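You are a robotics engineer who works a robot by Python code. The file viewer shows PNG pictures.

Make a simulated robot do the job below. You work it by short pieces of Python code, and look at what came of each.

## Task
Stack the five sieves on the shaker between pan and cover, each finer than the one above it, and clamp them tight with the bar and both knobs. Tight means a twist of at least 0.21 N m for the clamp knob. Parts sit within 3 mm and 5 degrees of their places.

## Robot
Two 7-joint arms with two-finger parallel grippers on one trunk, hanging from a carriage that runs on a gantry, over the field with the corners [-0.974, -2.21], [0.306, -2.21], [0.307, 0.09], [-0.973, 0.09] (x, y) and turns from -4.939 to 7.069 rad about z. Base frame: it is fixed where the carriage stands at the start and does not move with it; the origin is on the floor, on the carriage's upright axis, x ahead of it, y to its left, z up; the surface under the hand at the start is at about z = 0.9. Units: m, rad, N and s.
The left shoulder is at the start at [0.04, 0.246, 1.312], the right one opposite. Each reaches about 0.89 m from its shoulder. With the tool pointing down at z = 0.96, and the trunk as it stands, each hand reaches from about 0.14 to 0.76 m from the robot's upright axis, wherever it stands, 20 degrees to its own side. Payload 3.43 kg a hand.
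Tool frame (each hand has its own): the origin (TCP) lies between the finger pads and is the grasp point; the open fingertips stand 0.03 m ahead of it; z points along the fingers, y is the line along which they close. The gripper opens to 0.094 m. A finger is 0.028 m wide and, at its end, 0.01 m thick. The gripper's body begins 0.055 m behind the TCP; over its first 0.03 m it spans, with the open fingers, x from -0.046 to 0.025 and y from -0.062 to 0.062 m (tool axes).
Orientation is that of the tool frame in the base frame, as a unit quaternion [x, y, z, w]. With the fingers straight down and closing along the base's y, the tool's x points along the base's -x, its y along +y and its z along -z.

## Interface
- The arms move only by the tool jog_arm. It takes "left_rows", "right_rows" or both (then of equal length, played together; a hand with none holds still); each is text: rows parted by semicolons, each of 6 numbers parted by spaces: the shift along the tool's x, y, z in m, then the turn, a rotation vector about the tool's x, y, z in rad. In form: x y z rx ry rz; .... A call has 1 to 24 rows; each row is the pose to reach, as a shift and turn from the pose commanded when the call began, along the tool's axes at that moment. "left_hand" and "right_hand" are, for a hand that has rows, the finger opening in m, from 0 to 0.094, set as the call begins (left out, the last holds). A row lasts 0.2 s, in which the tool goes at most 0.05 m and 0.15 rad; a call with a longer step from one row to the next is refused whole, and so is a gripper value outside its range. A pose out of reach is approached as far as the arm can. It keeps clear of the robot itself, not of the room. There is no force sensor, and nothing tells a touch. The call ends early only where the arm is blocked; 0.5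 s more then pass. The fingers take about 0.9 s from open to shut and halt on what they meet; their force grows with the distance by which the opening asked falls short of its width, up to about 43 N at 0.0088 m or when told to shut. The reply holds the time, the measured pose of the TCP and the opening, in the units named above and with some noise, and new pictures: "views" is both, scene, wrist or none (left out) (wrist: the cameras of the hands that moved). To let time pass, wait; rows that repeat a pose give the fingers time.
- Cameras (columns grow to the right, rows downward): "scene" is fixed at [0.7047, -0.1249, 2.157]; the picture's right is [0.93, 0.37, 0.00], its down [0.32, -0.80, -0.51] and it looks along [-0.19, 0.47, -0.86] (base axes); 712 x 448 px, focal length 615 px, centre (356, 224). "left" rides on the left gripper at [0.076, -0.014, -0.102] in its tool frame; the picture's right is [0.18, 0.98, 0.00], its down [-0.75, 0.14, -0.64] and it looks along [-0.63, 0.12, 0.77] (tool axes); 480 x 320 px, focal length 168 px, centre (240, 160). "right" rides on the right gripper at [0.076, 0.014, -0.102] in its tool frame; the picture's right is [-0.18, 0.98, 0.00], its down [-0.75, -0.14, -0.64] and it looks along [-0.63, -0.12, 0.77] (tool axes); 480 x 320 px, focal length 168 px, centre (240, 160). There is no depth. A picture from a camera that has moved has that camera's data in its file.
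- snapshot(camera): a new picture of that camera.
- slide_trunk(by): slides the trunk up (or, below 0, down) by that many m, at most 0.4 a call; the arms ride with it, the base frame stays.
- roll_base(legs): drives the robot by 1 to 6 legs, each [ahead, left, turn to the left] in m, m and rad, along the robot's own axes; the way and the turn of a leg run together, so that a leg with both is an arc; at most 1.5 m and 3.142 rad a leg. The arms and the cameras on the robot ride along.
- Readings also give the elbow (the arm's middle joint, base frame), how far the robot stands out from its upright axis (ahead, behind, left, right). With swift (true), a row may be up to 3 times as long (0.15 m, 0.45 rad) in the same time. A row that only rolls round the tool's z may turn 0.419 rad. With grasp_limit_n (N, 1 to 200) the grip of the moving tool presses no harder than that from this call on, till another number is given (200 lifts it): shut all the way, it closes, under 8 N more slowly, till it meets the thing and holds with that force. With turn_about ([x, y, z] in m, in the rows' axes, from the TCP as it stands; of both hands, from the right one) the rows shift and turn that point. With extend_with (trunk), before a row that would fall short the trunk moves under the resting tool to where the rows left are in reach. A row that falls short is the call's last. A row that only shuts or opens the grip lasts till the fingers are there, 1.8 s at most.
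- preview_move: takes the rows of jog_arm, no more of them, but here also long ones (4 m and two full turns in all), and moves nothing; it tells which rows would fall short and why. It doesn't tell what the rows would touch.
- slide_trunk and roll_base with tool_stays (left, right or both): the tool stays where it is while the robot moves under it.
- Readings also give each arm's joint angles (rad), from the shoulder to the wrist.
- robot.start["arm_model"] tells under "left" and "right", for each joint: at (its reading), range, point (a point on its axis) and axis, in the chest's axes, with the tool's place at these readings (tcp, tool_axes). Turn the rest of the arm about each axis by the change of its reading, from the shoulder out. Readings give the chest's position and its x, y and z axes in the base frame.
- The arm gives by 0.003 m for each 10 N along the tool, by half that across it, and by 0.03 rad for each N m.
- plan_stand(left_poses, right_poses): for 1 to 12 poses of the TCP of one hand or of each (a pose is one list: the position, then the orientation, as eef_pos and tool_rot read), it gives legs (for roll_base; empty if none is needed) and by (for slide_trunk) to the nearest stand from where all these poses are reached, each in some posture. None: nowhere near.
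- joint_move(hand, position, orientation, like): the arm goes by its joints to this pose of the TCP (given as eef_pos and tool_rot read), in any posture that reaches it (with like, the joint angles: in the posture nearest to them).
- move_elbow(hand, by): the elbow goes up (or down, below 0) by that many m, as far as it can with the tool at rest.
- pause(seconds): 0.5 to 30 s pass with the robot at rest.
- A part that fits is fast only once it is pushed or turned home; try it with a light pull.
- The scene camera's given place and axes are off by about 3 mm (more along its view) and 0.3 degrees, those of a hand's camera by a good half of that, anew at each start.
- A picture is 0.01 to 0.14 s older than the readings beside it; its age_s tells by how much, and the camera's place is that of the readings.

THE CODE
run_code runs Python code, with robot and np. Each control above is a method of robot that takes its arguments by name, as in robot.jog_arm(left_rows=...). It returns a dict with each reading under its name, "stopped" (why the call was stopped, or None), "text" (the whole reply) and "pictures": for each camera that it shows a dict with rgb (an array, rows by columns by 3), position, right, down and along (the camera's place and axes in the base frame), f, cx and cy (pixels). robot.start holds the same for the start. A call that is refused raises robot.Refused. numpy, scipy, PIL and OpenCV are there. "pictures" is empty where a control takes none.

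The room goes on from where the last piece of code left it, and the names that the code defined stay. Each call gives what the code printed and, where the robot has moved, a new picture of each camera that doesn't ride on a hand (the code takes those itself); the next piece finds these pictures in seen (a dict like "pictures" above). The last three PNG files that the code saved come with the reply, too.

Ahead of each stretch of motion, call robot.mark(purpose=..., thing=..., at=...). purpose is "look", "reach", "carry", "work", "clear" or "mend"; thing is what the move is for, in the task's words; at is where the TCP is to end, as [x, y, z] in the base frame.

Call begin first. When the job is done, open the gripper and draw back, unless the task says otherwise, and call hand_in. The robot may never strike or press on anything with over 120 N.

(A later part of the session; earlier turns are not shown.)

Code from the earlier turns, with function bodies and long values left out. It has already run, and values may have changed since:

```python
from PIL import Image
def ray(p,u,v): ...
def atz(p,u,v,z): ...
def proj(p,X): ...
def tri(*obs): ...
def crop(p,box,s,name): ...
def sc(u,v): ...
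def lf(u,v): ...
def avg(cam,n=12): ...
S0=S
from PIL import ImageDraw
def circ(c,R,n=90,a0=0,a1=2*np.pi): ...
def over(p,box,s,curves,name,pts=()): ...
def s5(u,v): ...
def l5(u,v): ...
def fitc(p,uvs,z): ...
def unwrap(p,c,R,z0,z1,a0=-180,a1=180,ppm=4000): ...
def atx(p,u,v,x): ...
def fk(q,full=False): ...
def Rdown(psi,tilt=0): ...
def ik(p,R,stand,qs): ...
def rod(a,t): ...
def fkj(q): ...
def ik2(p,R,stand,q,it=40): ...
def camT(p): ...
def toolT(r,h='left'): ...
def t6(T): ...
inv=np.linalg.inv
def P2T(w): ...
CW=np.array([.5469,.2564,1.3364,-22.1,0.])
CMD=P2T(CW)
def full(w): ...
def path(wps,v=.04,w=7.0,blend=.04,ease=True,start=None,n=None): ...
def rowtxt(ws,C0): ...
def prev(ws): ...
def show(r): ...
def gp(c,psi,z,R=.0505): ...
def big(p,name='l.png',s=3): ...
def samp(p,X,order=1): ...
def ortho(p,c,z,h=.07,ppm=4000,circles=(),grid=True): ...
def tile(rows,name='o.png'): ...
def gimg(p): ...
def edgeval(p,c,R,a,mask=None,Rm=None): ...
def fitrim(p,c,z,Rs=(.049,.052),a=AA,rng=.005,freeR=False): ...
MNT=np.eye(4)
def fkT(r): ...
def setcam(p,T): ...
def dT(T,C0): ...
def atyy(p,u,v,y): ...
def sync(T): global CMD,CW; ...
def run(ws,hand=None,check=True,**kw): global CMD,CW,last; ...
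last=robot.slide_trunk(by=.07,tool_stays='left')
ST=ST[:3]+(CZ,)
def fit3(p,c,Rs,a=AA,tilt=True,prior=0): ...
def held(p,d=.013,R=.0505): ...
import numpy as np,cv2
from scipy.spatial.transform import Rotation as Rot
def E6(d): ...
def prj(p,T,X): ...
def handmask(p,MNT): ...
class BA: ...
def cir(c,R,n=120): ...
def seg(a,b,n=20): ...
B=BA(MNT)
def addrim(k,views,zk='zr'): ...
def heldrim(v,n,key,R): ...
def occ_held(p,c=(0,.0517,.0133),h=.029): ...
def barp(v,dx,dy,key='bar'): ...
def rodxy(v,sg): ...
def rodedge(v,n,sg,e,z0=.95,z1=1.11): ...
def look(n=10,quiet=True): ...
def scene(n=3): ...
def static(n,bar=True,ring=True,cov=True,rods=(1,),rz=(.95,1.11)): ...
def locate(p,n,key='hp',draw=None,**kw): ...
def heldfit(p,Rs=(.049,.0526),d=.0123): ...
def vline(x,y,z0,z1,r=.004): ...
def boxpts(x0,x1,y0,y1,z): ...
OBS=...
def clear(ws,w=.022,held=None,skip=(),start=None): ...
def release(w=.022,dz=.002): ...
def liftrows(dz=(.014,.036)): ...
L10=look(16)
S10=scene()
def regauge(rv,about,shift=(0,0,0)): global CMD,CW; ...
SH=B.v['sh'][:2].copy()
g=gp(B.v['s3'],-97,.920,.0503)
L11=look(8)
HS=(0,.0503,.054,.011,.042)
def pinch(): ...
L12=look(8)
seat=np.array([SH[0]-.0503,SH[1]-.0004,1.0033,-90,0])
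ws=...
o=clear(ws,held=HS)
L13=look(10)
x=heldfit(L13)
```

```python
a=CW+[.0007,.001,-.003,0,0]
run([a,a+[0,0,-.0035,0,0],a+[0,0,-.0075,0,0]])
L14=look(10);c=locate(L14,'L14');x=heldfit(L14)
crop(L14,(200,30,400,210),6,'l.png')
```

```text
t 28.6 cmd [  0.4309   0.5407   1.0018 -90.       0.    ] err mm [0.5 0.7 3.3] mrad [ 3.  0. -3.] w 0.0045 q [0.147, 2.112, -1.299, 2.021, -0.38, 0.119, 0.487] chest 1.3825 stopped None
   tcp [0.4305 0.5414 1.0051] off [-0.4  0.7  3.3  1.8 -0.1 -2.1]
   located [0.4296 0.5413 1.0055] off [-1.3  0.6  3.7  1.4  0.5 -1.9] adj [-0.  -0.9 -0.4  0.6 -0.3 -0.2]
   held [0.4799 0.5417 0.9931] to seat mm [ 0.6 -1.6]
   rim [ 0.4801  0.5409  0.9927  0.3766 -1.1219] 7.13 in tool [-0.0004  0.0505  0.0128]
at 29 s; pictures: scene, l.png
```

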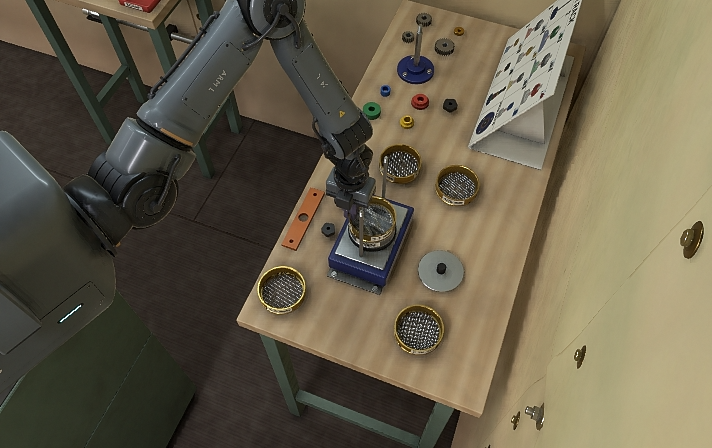

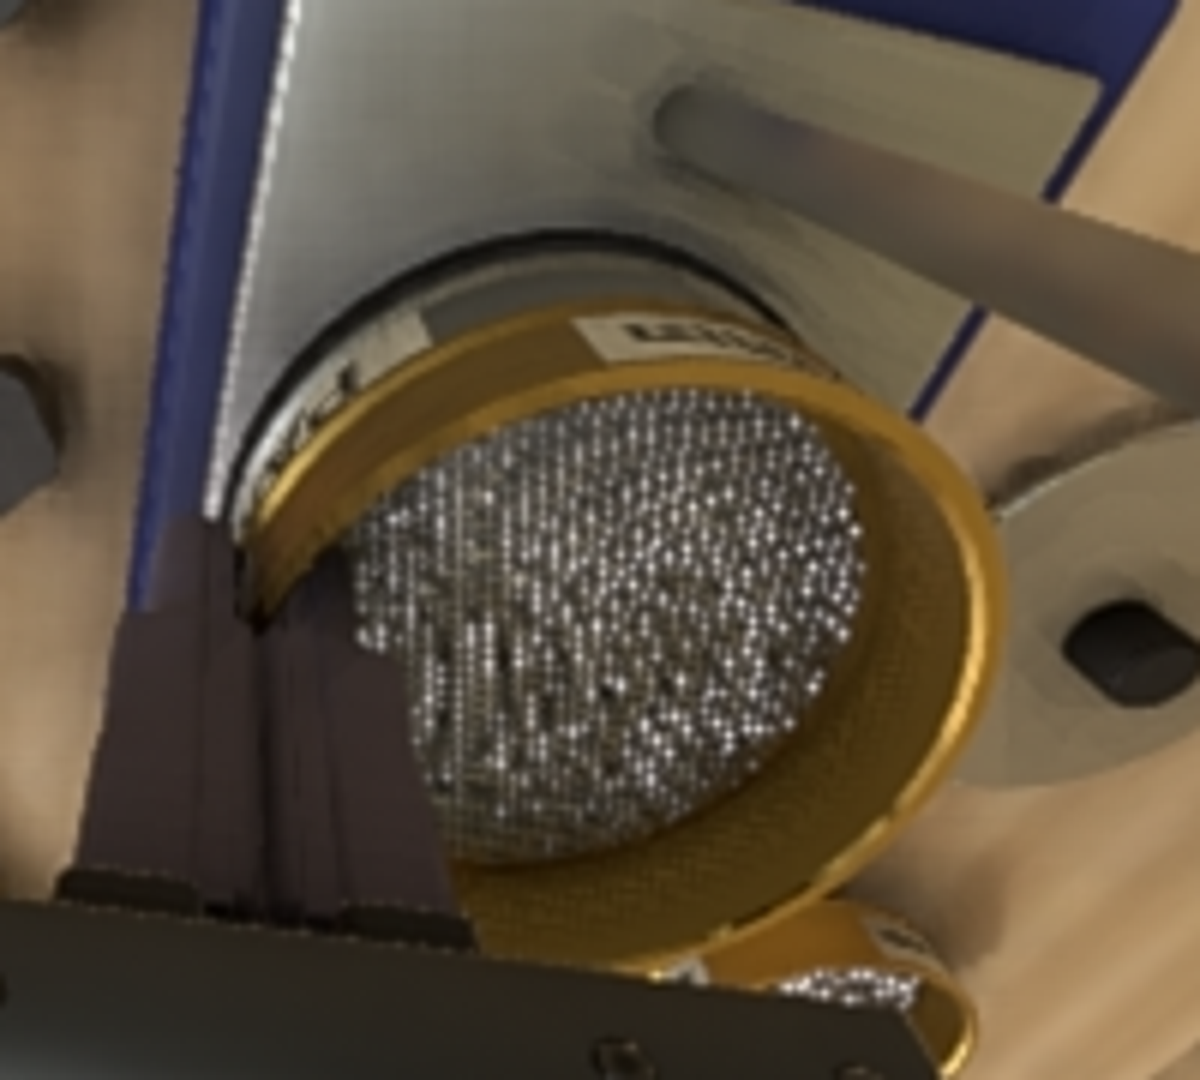

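```python
CZ=1.381;ST=ST[:3]+(CZ,)
RIM=.9926;OBS['stack']=np.vstack([cir([*SH,z],.054,60)[0] for z in(RIM,RIM-.02)])
def armclear(ws):
    q=np.array(last['left_joint angles']);best=(9,);mm=9
    for w in ws:
        w=full(w);q,m,pts=ik2(w[:3],Rdown(w[3],w[4]),ST,q,12);mm=min(mm,m)
        for a,b in((3,4),(4,5)):
            for t in np.linspace(0,1,8):
                X=pts[a]*(1-t)+pts[b]*t
                for k in('rodA','rodB'): best=min(best,(np.linalg.norm(OBS[k]-X,axis=1).min()-.06,k,a))
    print('   arm clear',best,'margin',round(mm,2))
robot.mark(purpose='clear',thing='1.7 mm sieve',at=[.431,.541,1.06])
release(dz=.003)
g=gp(B.v['s2'],-90,.920,.0503)
lr=liftrows()
ws=lr+list(path([[.435,.54,1.092,-90],[.535,.535,1.092,-90],[.60,.42,1.03,-90],g+[0,0,.04,0,0],g],v=.04,blend=[.03,.04,.05,.02],start=lr[-1]))
o=clear(ws,skip=('stack','s2'));armclear(ws);print(np.array(ws))
assert min(v[0] for k,v in o.items())>.012
robot.mark(purpose='reach',thing='2.36 mm sieve',at=[float(x) for x in g[:3]])
run(ws)
L15=look(8);x,s=fitrim(L15,B.v['s2'],.908,Rs=(.049,.0526));print(x,inv(L15['T'])@np.r_[x,.908,1])
crop(L15,(180,30,400,210),5,'l.png')
S15=scene();tile([[ortho(S15,SH,RIM,.08,4000,[.049,.0526])]])
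```

```text
t 29.4 cmd [  0.4309   0.5407   1.0048 -90.       0.    ] err mm [ 0.6  0.6 -1.5] mrad [ 0.  0. -3.] w 0.0219 q [0.145, 2.11, -1.295, 2.021, -0.382, 0.119, 0.487] chest 1.3821 stopped None
   clear: {'rodA': (8, 'body'), 'rodB': (20, 'wrist')}
   arm clear (np.float64(0.06050506662360852), 'rodB', 4) margin 0.04
[[  0.4309   0.5407   1.0188 -90.       0.    ]
 [  0.4309   0.5407   1.0408 -90.       0.    ]
 [  0.4323   0.5405   1.0584 -90.       0.    ]
 [  0.4475   0.5394   1.0883 -90.       0.    ]
 [  0.4858   0.5375   1.092  -90.       0.    ]
 [  0.5236   0.5305   1.0892 -90.       0.    ]
 [  0.5508   0.5067   1.0767 -90.       0.    ]
 [  0.5683   0.4761   1.0603 -90.       0.    ]
 [  0.5851   0.4456   1.0431 -90.       0.    ]
 [  0.597    0.4165   1.0204 -90.       0.    ]
 [  0.6013   0.3912   0.9914 -90.       0.    ]
 [  0.6023   0.3706   0.9586 -90.       0.    ]
 [  0.6024   0.3678   0.933  -90.       0.    ]
 [  0.6024   0.3678   0.92   -90.       0.    ]]
Traceback (most recent call last):
  File "code36", line 19, in <module>
    assert min(v[0] for k,v in o.items())>.012
           ^^^^^^^^^^^^^^^^^^^^^^^^^^^^^^^^^^^
AssertionError
at 29 s; pictures: scene
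```

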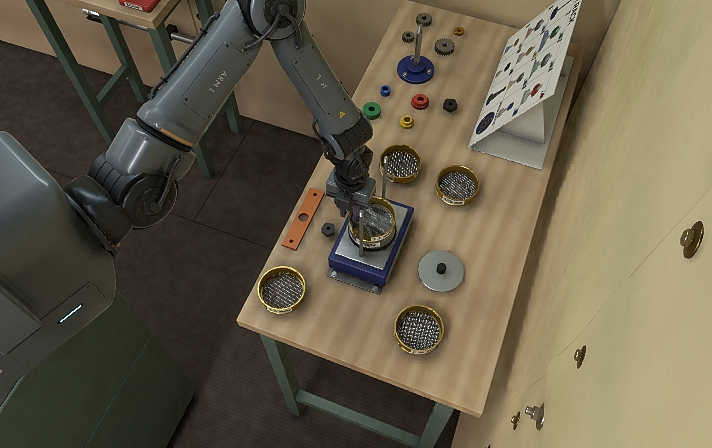

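```python
ws=lr+list(path([[.435,.54,1.092,-90],[.555,.53,1.092,-90],[.603,.42,1.035,-90],g+[0,0,.04,0,0],g],v=.04,blend=[.03,.04,.05,.02],start=lr[-1]))
o=clear(ws,skip=('stack','s2'))
assert min(v[0] for k,v in o.items())>.012
robot.mark(purpose='reach',thing='2.36 mm sieve',at=[float(x) for x in g[:3]])
run(ws)
L15=look(8);x,s=fitrim(L15,B.v['s2'],.908,Rs=(.049,.0526));print(x,inv(L15['T'])@np.r_[x,.908,1])
crop(L15,(180,30,400,210),5,'l.png')
S15=scene();tile([[ortho(S15,SH,RIM,.08,4000,[.049,.0526])]])
```

```text
clear: {'rodA': (19, 'body'), 'rodB': (20, 'wrist')}
t 32.6 cmd [  0.6024   0.3678   0.92   -90.       0.    ] err mm [ 0.5  1.4 -1.8] mrad [ 0.  0. -3.] w 0.0215 q [-1.157, 2.044, 0.222, 1.691, -0.586, 0.084, 0.89] chest 1.3823 stopped None
   tcp [0.6025 0.3693 0.918 ] off [ 0.1  1.5 -2.   0.7  0.9 -2.4]
[0.6532 0.3673] [-0.0018  0.0507  0.0099  1.    ]
at 33 s; pictures: scene, l.png, o.png
```

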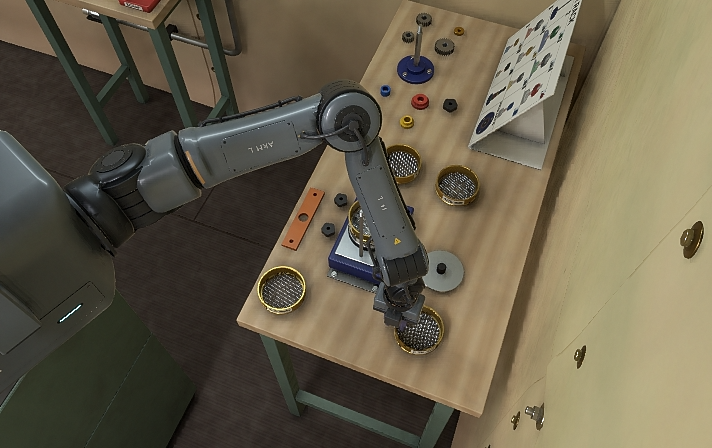

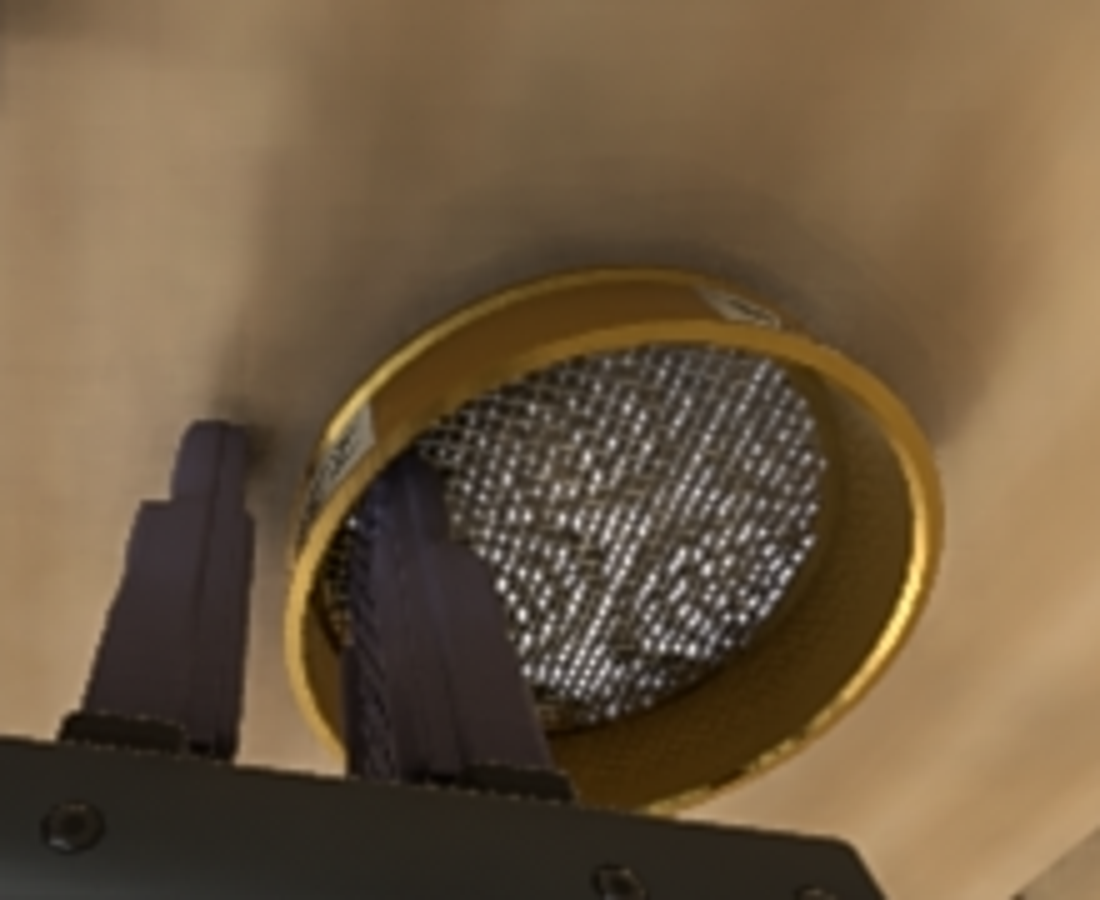

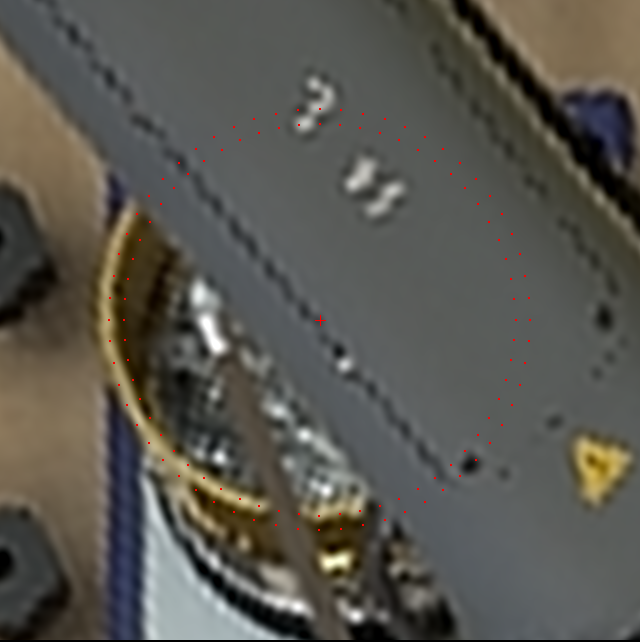

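```python
pinch()
L16=look(8);x,s=fitrim(L16,B.v['s2'],.908,Rs=(.049,.0526));hp=(inv(L16['T'])@np.r_[x,.9084,1])[:3];print(hp);heldfit(L16,d=.011)
del OBS['s2']
def seatpose(hp,rim): return np.array([SH[0]-hp[1],SH[1]-hp[0],rim+hp[2],-90,0])
seat=seatpose([hp[0]*.8,.0504,.0105],RIM+.025);print(seat)
ws=path([CW+[0,0,.06,0,0],[.60,.47,1.06,-90],[.575,seat[1],1.092,-90],[seat[0],seat[1],1.092,-90],seat+[0,0,.009,0,0]],v=.036,blend=[.04,.04,.035,.03])
print(ws);o=clear(ws,held=HS)
assert min(v[0] for k,v in o.items() if k!='stack')>.008
robot.mark(purpose='carry',thing='2.36 mm sieve',at=[float(x) for x in seat[:3]])
run(ws)
L17=look(10);c=locate(L17,'L17');x=heldfit(L17,d=.011);big(L17)
S17=scene();crop(S17,(320,160,440,280),8,'s.png')
```

```text
t 33.3 cmd [  0.6024   0.3678   0.92   -90.       0.    ] err mm [ 0.9  1.3 -1.7] mrad [ 0.  0. -3.] w 0.0047 q [-1.157, 2.042, 0.222, 1.691, -0.585, 0.084, 0.89] chest 1.3822 stopped None
   tcp [0.6027 0.3693 0.9179] off [ 0.3  1.5 -2.1 -0.1  0.5 -1.8]
[0.0001 0.0495 0.0095]
   rim [ 0.6526  0.3695  0.9077 -0.87    0.5393] 7.44 in tool [0.0003 0.0499 0.0102]
[  0.4301   0.54     1.0281 -90.       0.    ]
[[  0.6024   0.3678   0.9363 -90.       0.    ]
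 [  0.6023   0.3725   0.9685 -90.       0.    ]
 [  0.6018   0.392    0.9982 -90.       0.    ]
 [  0.6012   0.4199   1.0208 -90.       0.    ]
 [  0.6002   0.4483   1.0427 -90.       0.    ]
 [  0.5955   0.4781   1.0621 -90.       0.    ]
 [  0.5861   0.509    1.0778 -90.       0.    ]
 [  0.5652   0.5346   1.0895 -90.       0.    ]
 [  0.5302   0.54     1.092  -90.       0.    ]
 [  0.4943   0.54     1.092  -90.       0.    ]
 [  0.4584   0.54     1.0919 -90.       0.    ]
 [  0.4314   0.54     1.0729 -90.       0.    ]
 [  0.4301   0.54     1.0491 -90.       0.    ]
 [  0.4301   0.54     1.0371 -90.       0.    ]]
   clear: {'rodA': (12, 'held'), 'rodB': (12, 'held'), 'stack': (2, 'held')}
t 37.1 cmd [  0.4301   0.54     1.0371 -90.       0.    ] err mm [-0.4  0.1  0.8] mrad [-0.  3. -3.] w 0.0047 q [0.258, 2.187, -1.314, 2.07, -0.471, 0.157, 0.469] chest 1.3826 stopped None
   tcp [0.4288 0.5398 1.0375] off [-1.2 -0.3  0.4  0.5  2.2 -2.7]
   located [0.4282 0.5396 1.0379] off [-1.9 -0.4  0.8  0.   2.9 -2.4] adj [-0.1 -0.7 -0.4  0.7 -0.5 -0.3]
   held [0.4784 0.5399 1.0254] to seat mm [2.  0.2]
   rim [ 0.4781  0.5391  1.027   0.6814 -0.7116] 7.42 in tool [-0.0004  0.05    0.0107]
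at 37 s; pictures: scene, l.png, s.png
```

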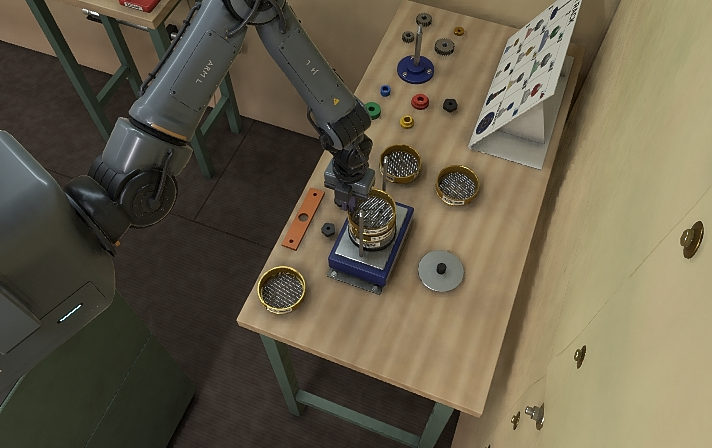

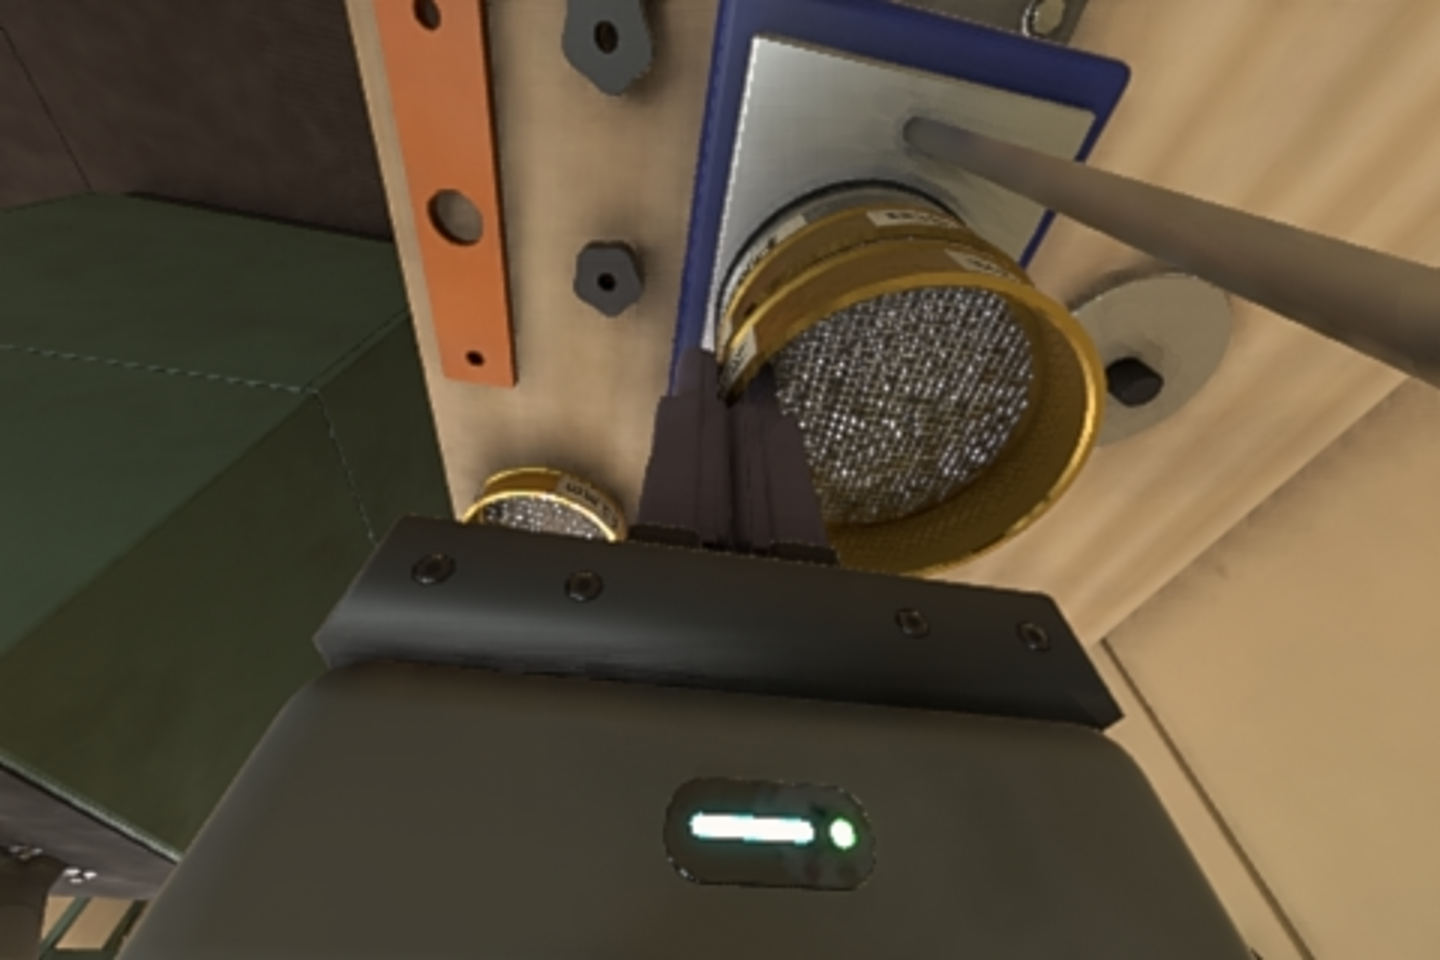

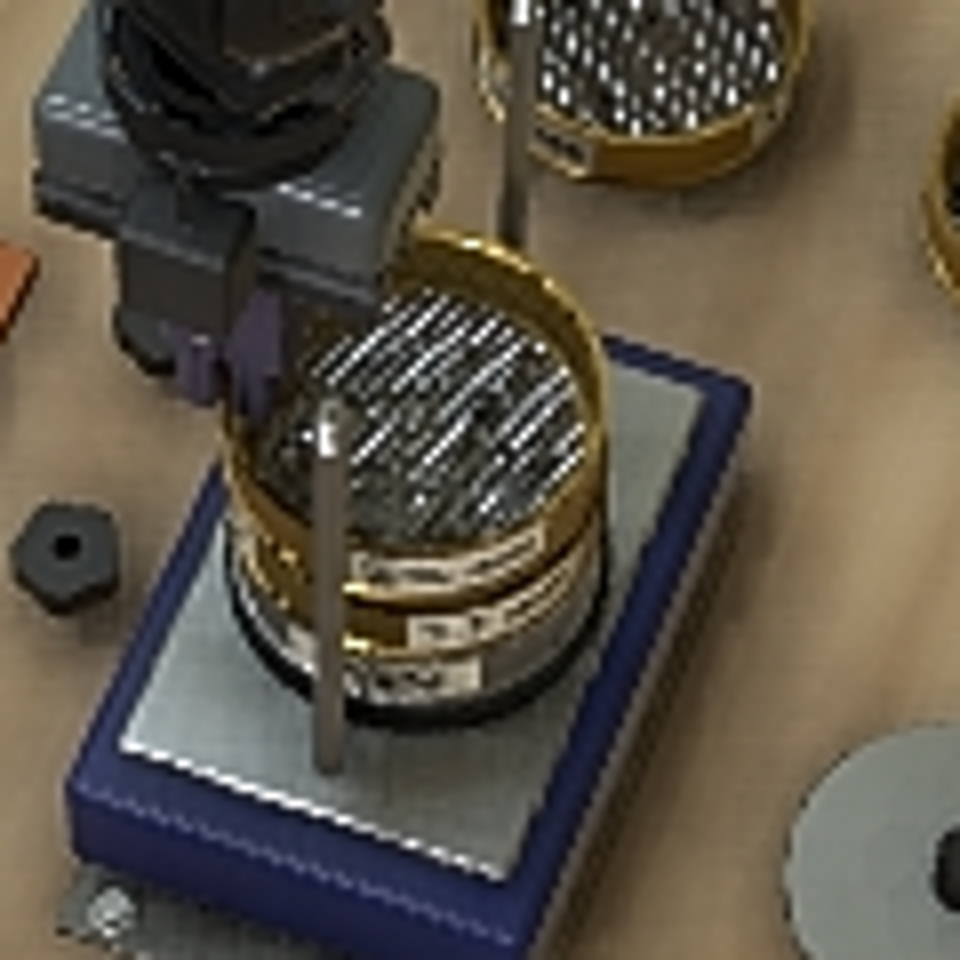

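```python
a=np.radians(np.arange(150,285,1.5))
print(fitrim(S15,SH,RIM,Rs=(.049,.0535),a=a),fitrim(S10,SH,.9676,Rs=(.049,.0535),a=a),fitrim(S10,SH,.9676,Rs=(.049,.0535)))
u=unwrap(L17,SH,.0526,.935,1.035,75,185,7000);im=Image.fromarray(u);d=ImageDraw.Draw(im)
for z in(.9426,.9676,.9926,1.002,1.027): d.line([0,(1.035-z)*7000,u.shape[1],(1.035-z)*7000],fill='red')
u2=unwrap(S17,SH,.0526,.935,1.035,-130,-20,7000);im2=Image.fromarray(u2);d=ImageDraw.Draw(im2)
for z in(.9426,.9676,.9926,1.002,1.027): d.line([0,(1.035-z)*7000,u.shape[1],(1.035-z)*7000],fill='red')
tile([[np.array(im),np.array(im2)]])
```

```text
(array([0.4781, 0.5434]), np.float64(12.356979208262725)) (array([0.4808, 0.5417]), np.float64(11.636740715733119)) (array([0.4809, 0.541 ]), np.float64(10.783246061087649))
at 37 s; pictures: o.png
```

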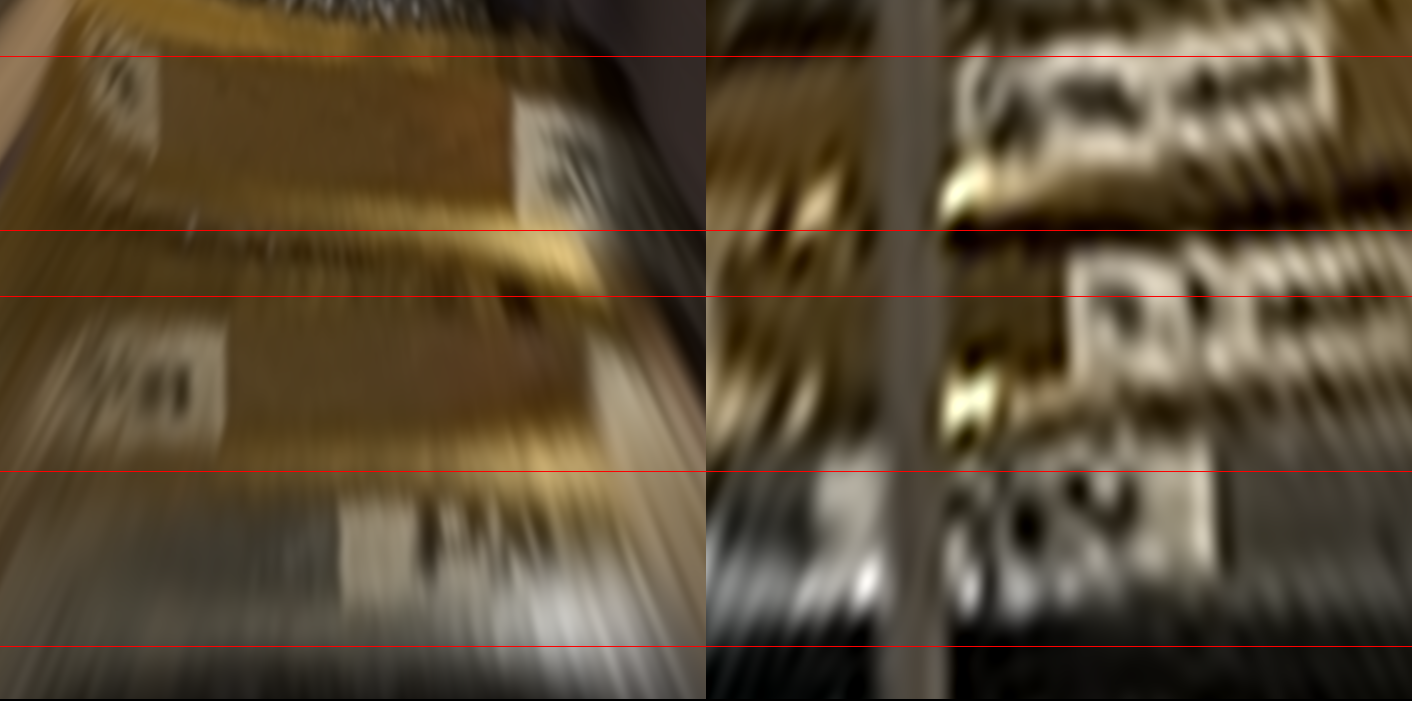

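```python
run([CW+[.0017,.0007,-.002,0,0],CW+[.0017,.0007,-.004,0,0]])
L18=look(10);c=locate(L18,'L18');x=heldfit(L18,d=.011)
e=SH-x[:2];print(e)
if np.abs(e).max()<.0011:
    a=CW+[e[0]*.6,e[1]*.6,0,0,0];run([a+[0,0,-.003,0,0],a+[0,0,-.0065,0,0]])
    L19=look(10);c=locate(L19,'L19');x=heldfit(L19,d=.011);crop(L19,(200,30,400,210),6,'l.png')
```

```text
t 37.8 cmd [  0.4318   0.5407   1.0331 -90.       0.    ] err mm [ 0.2 -0.6  0.1] mrad [-0.  3. -3.] w 0.0047 q [0.257, 2.171, -1.312, 2.054, -0.473, 0.155, 0.468] chest 1.3826 stopped None
   tcp [0.4316 0.541  1.0331] off [-0.1  0.2  0.   1.1  1.9 -2.4]
   located [0.4309 0.5414 1.0337] off [-0.8  0.6  0.6  0.6  2.5 -1.9] adj [ 0.4 -0.7 -0.6  0.7 -0.6 -0.6]
   held [0.4812 0.5417 1.0212] to seat mm [-0.8 -1.6]
   rim [ 0.4804  0.5411  1.0235  0.8402 -0.6132] 7.44 in tool [-0.0002  0.0495  0.0101]
[ 0.    -0.001]
t 38.6 cmd [  0.4318   0.5401   1.0266 -90.       0.    ] err mm [0.4 0.2 3.1] mrad [ 0.  0. -3.] w 0.0047 q [0.255, 2.159, -1.314, 2.051, -0.469, 0.148, 0.468] chest 1.3828 stopped None
   tcp [0.4324 0.5403 1.0292] off [ 0.6  0.1  2.6 -0.6  0.6 -3. ]
   located [0.4314 0.5405 1.0299] off [-0.3  0.3  3.3 -0.9  1.5 -2.5] adj [ 0.2 -0.9 -0.7  0.9 -0.3 -0.5]
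   held [0.4817 0.5407 1.0174] to seat mm [-1.3 -0.6]
   rim [ 0.481   0.5401  1.0197  0.8008 -0.8691] 7.41 in tool [-0.0003  0.0495  0.0101]
at 39 s; pictures: scene, l.png
```

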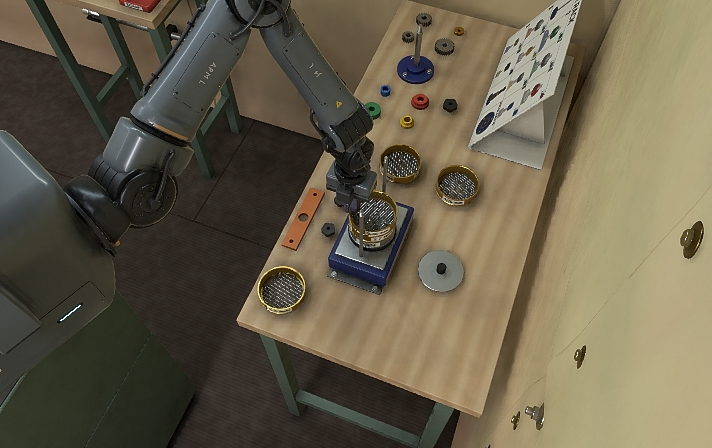

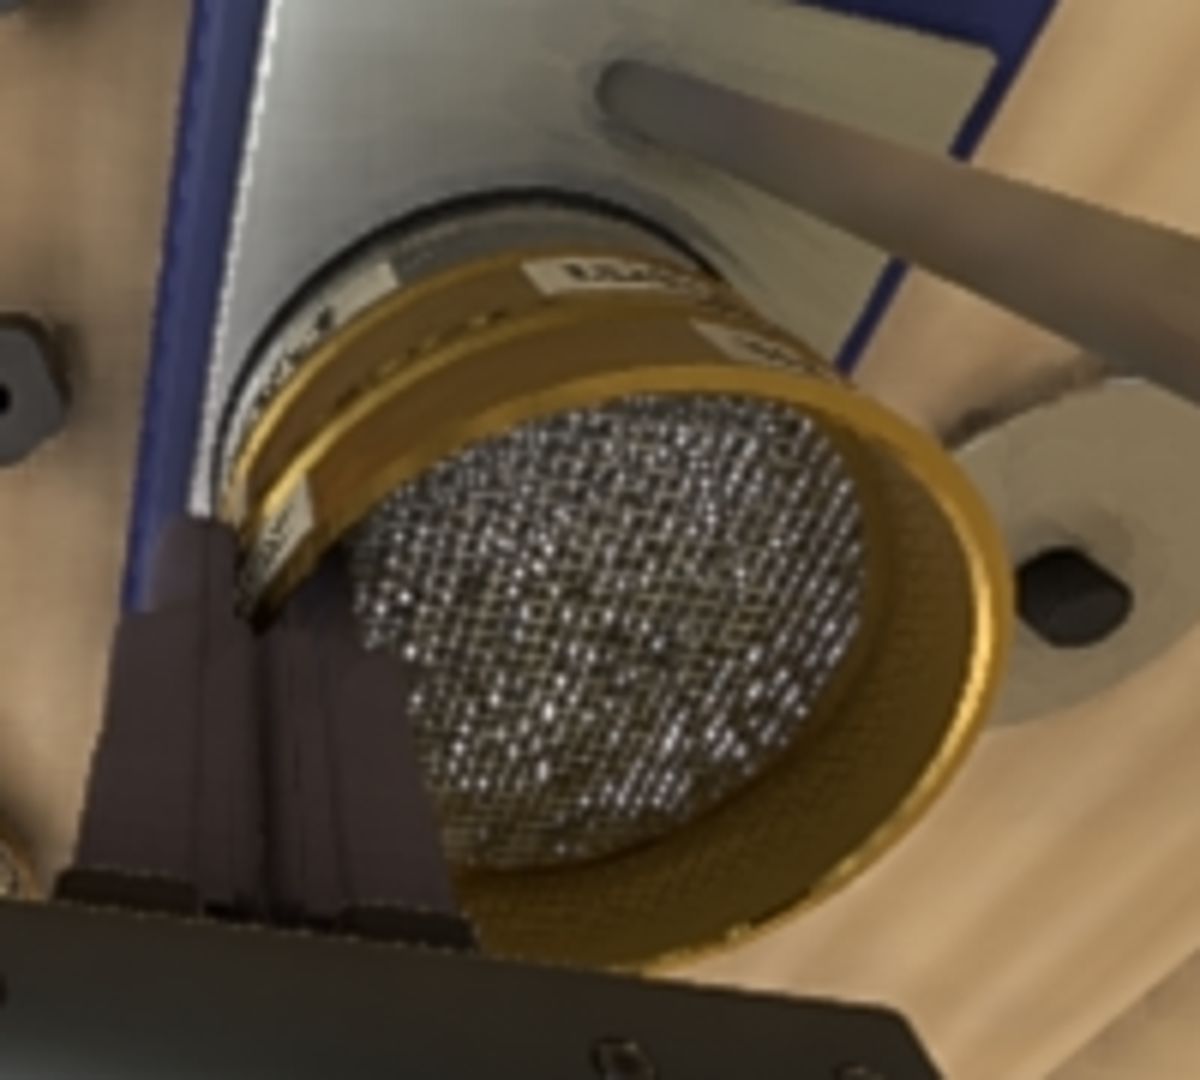

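```python
CZ=1.382;ST=ST[:3]+(CZ,)
def setrim(z):
    global RIM
    RIM=z;OBS['stack']=np.vstack([cir([*SH,zz],.054,60)[0] for zz in np.arange(RIM,.95,-.012)])
setrim(1.0184)
robot.mark(purpose='clear',thing='2.36 mm sieve',at=[.432,.54,1.07])
release(dz=.0035)
g=gp(B.v['s4'],-92,.921,.0503)
lr=liftrows()
ws=lr+list(path([[.425,.56,1.095,-90],[.415,.68,1.085,-91],g+[0,0,.05,0,0],g],v=.04,blend=[.03,.04,.025],start=lr[-1]))
o=clear(ws,skip=('stack','s4'));print(np.array(ws))
assert min(v[0] for k,v in o.items())>.012
robot.mark(purpose='reach',thing='3.35 mm sieve',at=[float(x) for x in g[:3]])
run(ws)
L20=look(8);x,s=fitrim(L20,B.v['s4'],.908,Rs=(.049,.0526));print(x,inv(L20['T'])@np.r_[x,.908,1])
crop(L20,(180,30,400,210),5,'l.png')
S20=scene();tile([[ortho(S20,SH,RIM,.08,4000,[.049,.0526]),unwrap(S20,SH,.0526,.935,1.035,-130,-20,6400)[:640]]]);print(fitrim(S20,SH,RIM,Rs=(.049,.0535)))
```

```text
t 39.4 cmd [  0.4318   0.5401   1.0301 -90.       0.    ] err mm [ 0.5  0.4 -0.4] mrad [ 0.  0. -3.] w 0.0219 q [0.255, 2.161, -1.314, 2.051, -0.469, 0.148, 0.468] chest 1.3826 stopped None
   clear: {'rodA': (29, 'box'), 'rodB': (22, 'body')}
[[  0.4318   0.5401   1.0441 -90.       0.    ]
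 [  0.4318   0.5401   1.0661 -90.       0.    ]
 [  0.4287   0.55     1.0789 -90.0089   0.    ]
 [  0.4236   0.5789   1.0925 -90.1628   0.    ]
 [  0.4204   0.615    1.0904 -90.458    0.    ]
 [  0.4175   0.6509   1.0868 -90.7592   0.    ]
 [  0.416    0.6842   1.073  -91.0627   0.    ]
 [  0.4165   0.7095   1.0473 -91.3306   0.    ]
 [  0.4177   0.7319   1.0188 -91.5811   0.    ]
 [  0.4189   0.7542   0.9902 -91.8314   0.    ]
 [  0.4196   0.7684   0.9572 -91.9905   0.    ]
 [  0.4197   0.7692   0.9331 -92.       0.    ]
 [  0.4197   0.7692   0.921  -92.       0.    ]]
t 42.5 cmd [  0.4197   0.7692   0.921  -92.       0.    ] err mm [ 0.3  0.6 -0.4] mrad [-1.  1. -2.] w 0.0219 q [0.328, 1.676, -1.805, 1.049, -0.117, 0.621, 0.257] chest 1.3827 stopped None
   tcp [0.4193 0.7703 0.9204] off [-0.4  1.  -0.6 -0.9  1.6 -1.9]
[0.4709 0.7667] [-0.0016  0.0517  0.0123  1.    ]
Traceback (most recent call last):
  File "code41", line 18, in <module>
    S20=scene();tile([[ortho(S20,SH,RIM,.08,4000,[.049,.0526]),unwrap(S20,SH,.0526,.935,1.035,-130,-20,6400)[:640]]]);print(fitrim(S20,SH,RIM,Rs=(.049,.0535)))
                ~~~~^^^^^^^^^^^^^^^^^^^^^^^^^^^^^^^^^^^^^^^^^^^^^^^^^^^^^^^^^^^^^^^^^^^^^^^^^^^^^^^^^^^^^^^^^^^^^^^^^
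  File "code12", line 17, in tile
    rows=[np.hstack(r) if isinstance(r,list) else r for r in rows];W=max(r.shape[1] for r in rows)
          ~~~~~~~~~^^^
ValueError: all the input array dimensions except for the concatenation axis must match exactly, but along dimension 0, the array at index 0 has size 640 and the array at index 1 has size 639
at 42 s; pictures: scene, l.png
```

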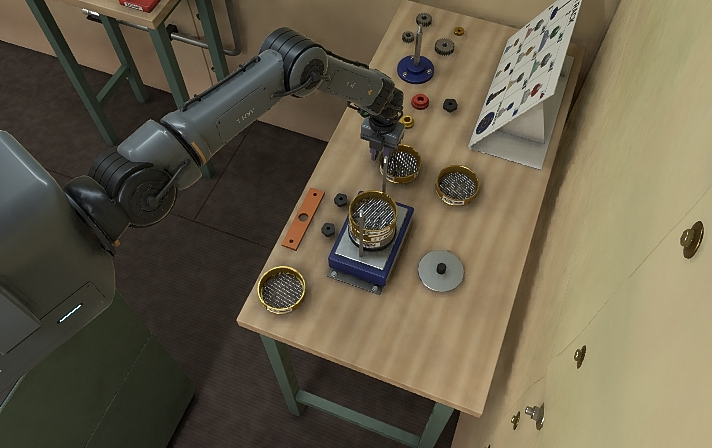

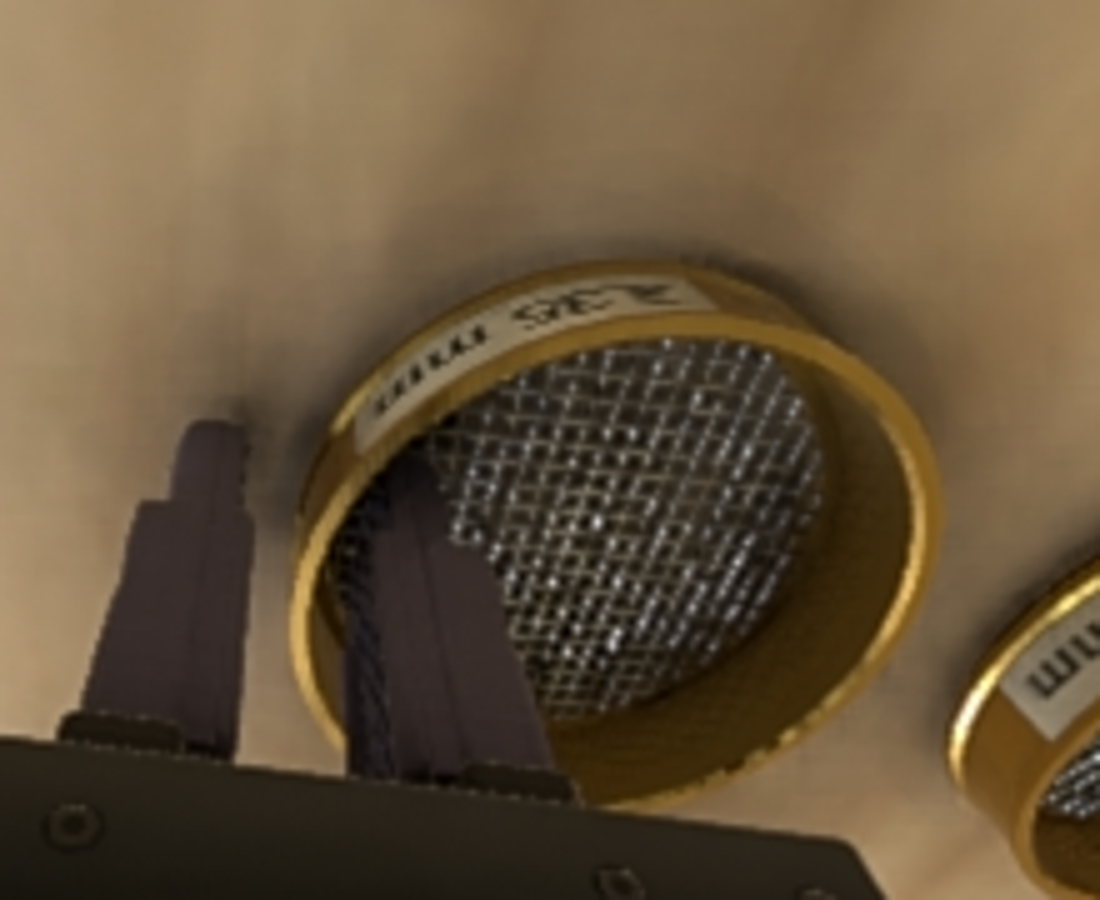

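```python
def tile(rows,name='o.png'):
    def hs(r):
        H=max(x.shape[0] for x in r);return np.hstack([np.pad(x,((0,H-x.shape[0]),(0,2),(0,0))) for x in r])
    rows=[hs(r) if isinstance(r,list) else r for r in rows];W=max(r.shape[1] for r in rows)
    Image.fromarray(np.vstack([np.pad(r,((0,2),(0,W-r.shape[1]),(0,0))) for r in rows])).save(name)
tile([[ortho(S20,SH,RIM,.08,4000,[.049,.0526]),unwrap(S20,SH,.0526,.935,1.035,-130,-20,6400)]]);top=fitrim(S20,SH,RIM,Rs=(.049,))[0];print('top',top,fitrim(S10,SH,.9676,Rs=(.049,))[0])
assert np.linalg.norm(top-SH)<.003
pinch()
L21=look(8);x=heldfit(L21,d=.012);zp=L21['T'][2,3]
del OBS['s4']
seat=seatpose([-.0002,.050,zp-.9079],RIM+.0254);print(seat)
zc=seat[2]+.024
ws=path([CW+[0,0,.06,0,0],[.35,.665,1.05,-91],[.34,.57,zc,-90],[.37,seat[1],zc,-90],[seat[0],seat[1],zc-.002,-90],seat+[0,0,.008,0,0]],v=.036,blend=[.04,.05,.03,.03,.012])
print(ws);o=clear(ws,held=HS)
assert min(v[0] for k,v in o.items() if k!='stack')>.008
robot.mark(purpose='carry',thing='3.35 mm sieve',at=[float(x) for x in seat[:3]])
run(ws)
L22=look(10);c=locate(L22,'L22');x=heldfit(L22,d=.012);big(L22)
```

```text
top [0.4802 0.542 ] [0.481  0.5408]
t 43.7 cmd [  0.4197   0.7692   0.921  -92.       0.    ] err mm [-0.2  0.7 -0.9] mrad [-3.  0. -5.] w 0.005 q [0.328, 1.677, -1.808, 1.052, -0.112, 0.618, 0.258] chest 1.3827 stopped None
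   tcp [0.419  0.7702 0.9205] off [-0.7  1.  -0.5 -1.7  0.3 -4.2]
   rim [ 0.4698  0.768   0.9061 -1.1633 -1.3414] 7.9 in tool [-0.0002  0.0508  0.0144]
[  0.4305   0.5403   1.0564 -90.       0.    ]
[[  0.4197   0.7692   0.937  -92.       0.    ]
 [  0.4168   0.765    0.9684 -91.9593   0.    ]
 [  0.4046   0.7467   0.9953 -91.7836   0.    ]
 [  0.3876   0.7213   1.0128 -91.5398   0.    ]
 [  0.3706   0.6955   1.0297 -91.2922   0.    ]
 [  0.3567   0.6672   1.0454 -91.0127   0.    ]
 [  0.3478   0.6359   1.0588 -90.6927   0.    ]
 [  0.3435   0.6028   1.0699 -90.3452   0.    ]
 [  0.3459   0.5692   1.0789 -90.0484   0.    ]
 [  0.3703   0.5453   1.0802 -90.       0.    ]
 [  0.4049   0.5403   1.0792 -90.       0.    ]
 [  0.4275   0.5403   1.0754 -90.       0.    ]
 [  0.4305   0.5403   1.0644 -90.       0.    ]]
   clear: {'rodA': (12, 'held'), 'rodB': (12, 'held'), 'stack': (3, 'held')}
t 46.7 cmd [  0.4305   0.5403   1.0644 -90.       0.    ] err mm [-0.6  1.8 -2.3] mrad [-4.  1.  4.] w 0.005 q [0.223, 2.26, -1.283, 2.094, -0.45, 0.213, 0.49] chest 1.3827 stopped None
   tcp [0.4295 0.5417 1.0624] off [-1.   1.4 -2.  -3.2  1.5  3. ]
   located [0.4292 0.5406 1.0629] off [-1.3  0.3 -1.5 -3.8  2.1  3.2] adj [-1.1 -0.3 -0.5  0.6 -0.7 -0.1]
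   held [0.4795 0.5411 1.0504] to seat mm [ 1. -1.]
   rim [ 0.4802  0.5404  1.0483 -1.8503 -1.6385] 8.32 in tool [-0.0003  0.051   0.0145]
at 47 s; pictures: scene, o.png, l.png
```

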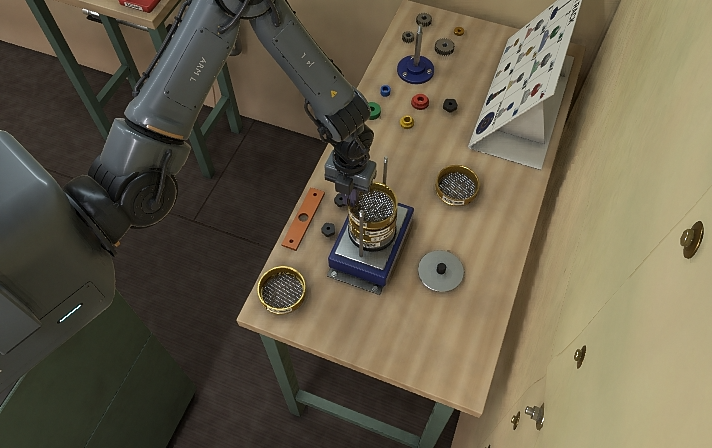

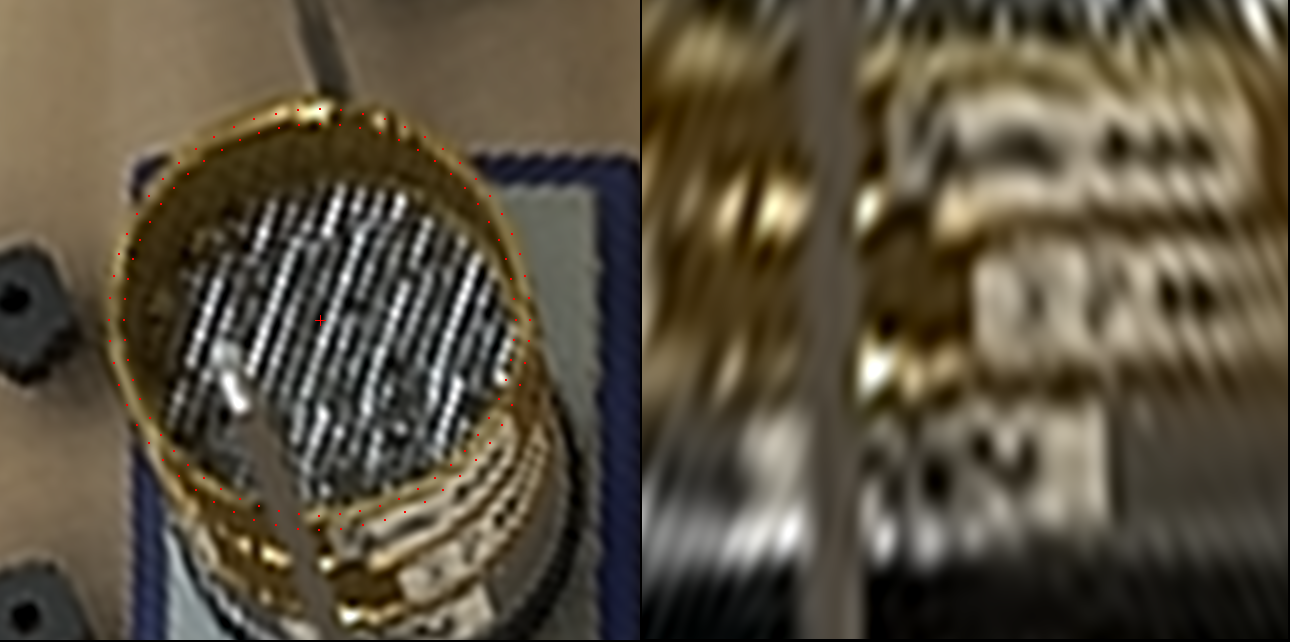

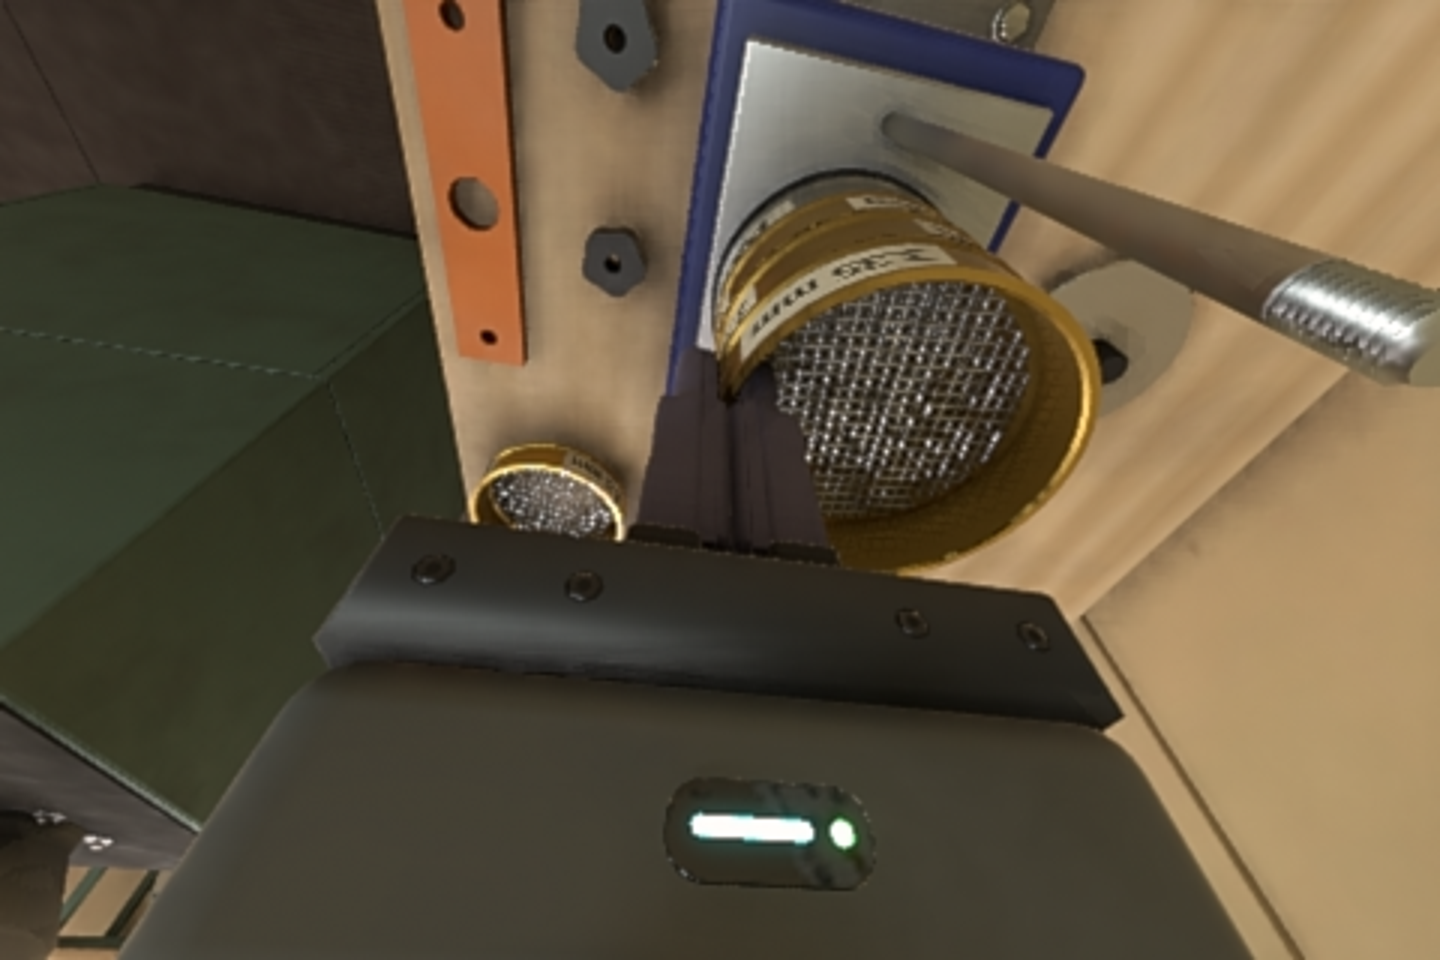

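```python
a=CW+[.0003,-.0002,0,0,0];run([a+[0,0,-.0035,0,0],a+[0,0,-.007,0,0],a+[0,0,-.009,0,0]])
L23=look(10);c=locate(L23,'L23');x=heldfit(L23,d=.012);crop(L23,(200,30,400,210),6,'l.png');print('rise',L23['T'][2,3]-zp)
```

```text
t 47.5 cmd [  0.4308   0.5401   1.0554 -90.       0.    ] err mm [-0.7 -0.1  2.4] mrad [-4. -1.  4.] w 0.005 q [0.223, 2.246, -1.286, 2.091, -0.447, 0.202, 0.489] chest 1.3828 stopped None
   tcp [0.4297 0.54   1.0582] off [-1.1 -0.1  2.9 -3.8 -0.3  2.5]
   located [0.4292 0.5405 1.0583] off [-1.6  0.4  2.9 -3.7  0.4  2.9] adj [ 0.5 -0.5 -0.1  0.7  0.1 -0.4]
   held [0.4795 0.541  1.0459] to seat mm [ 1.  -0.9]
   rim [ 0.4796  0.5405  1.0446 -1.0532 -1.6144] 8.25 in tool [-0.0001  0.0504  0.0137]
rise 0.13775836077491832
at 48 s; pictures: scene, l.png
```

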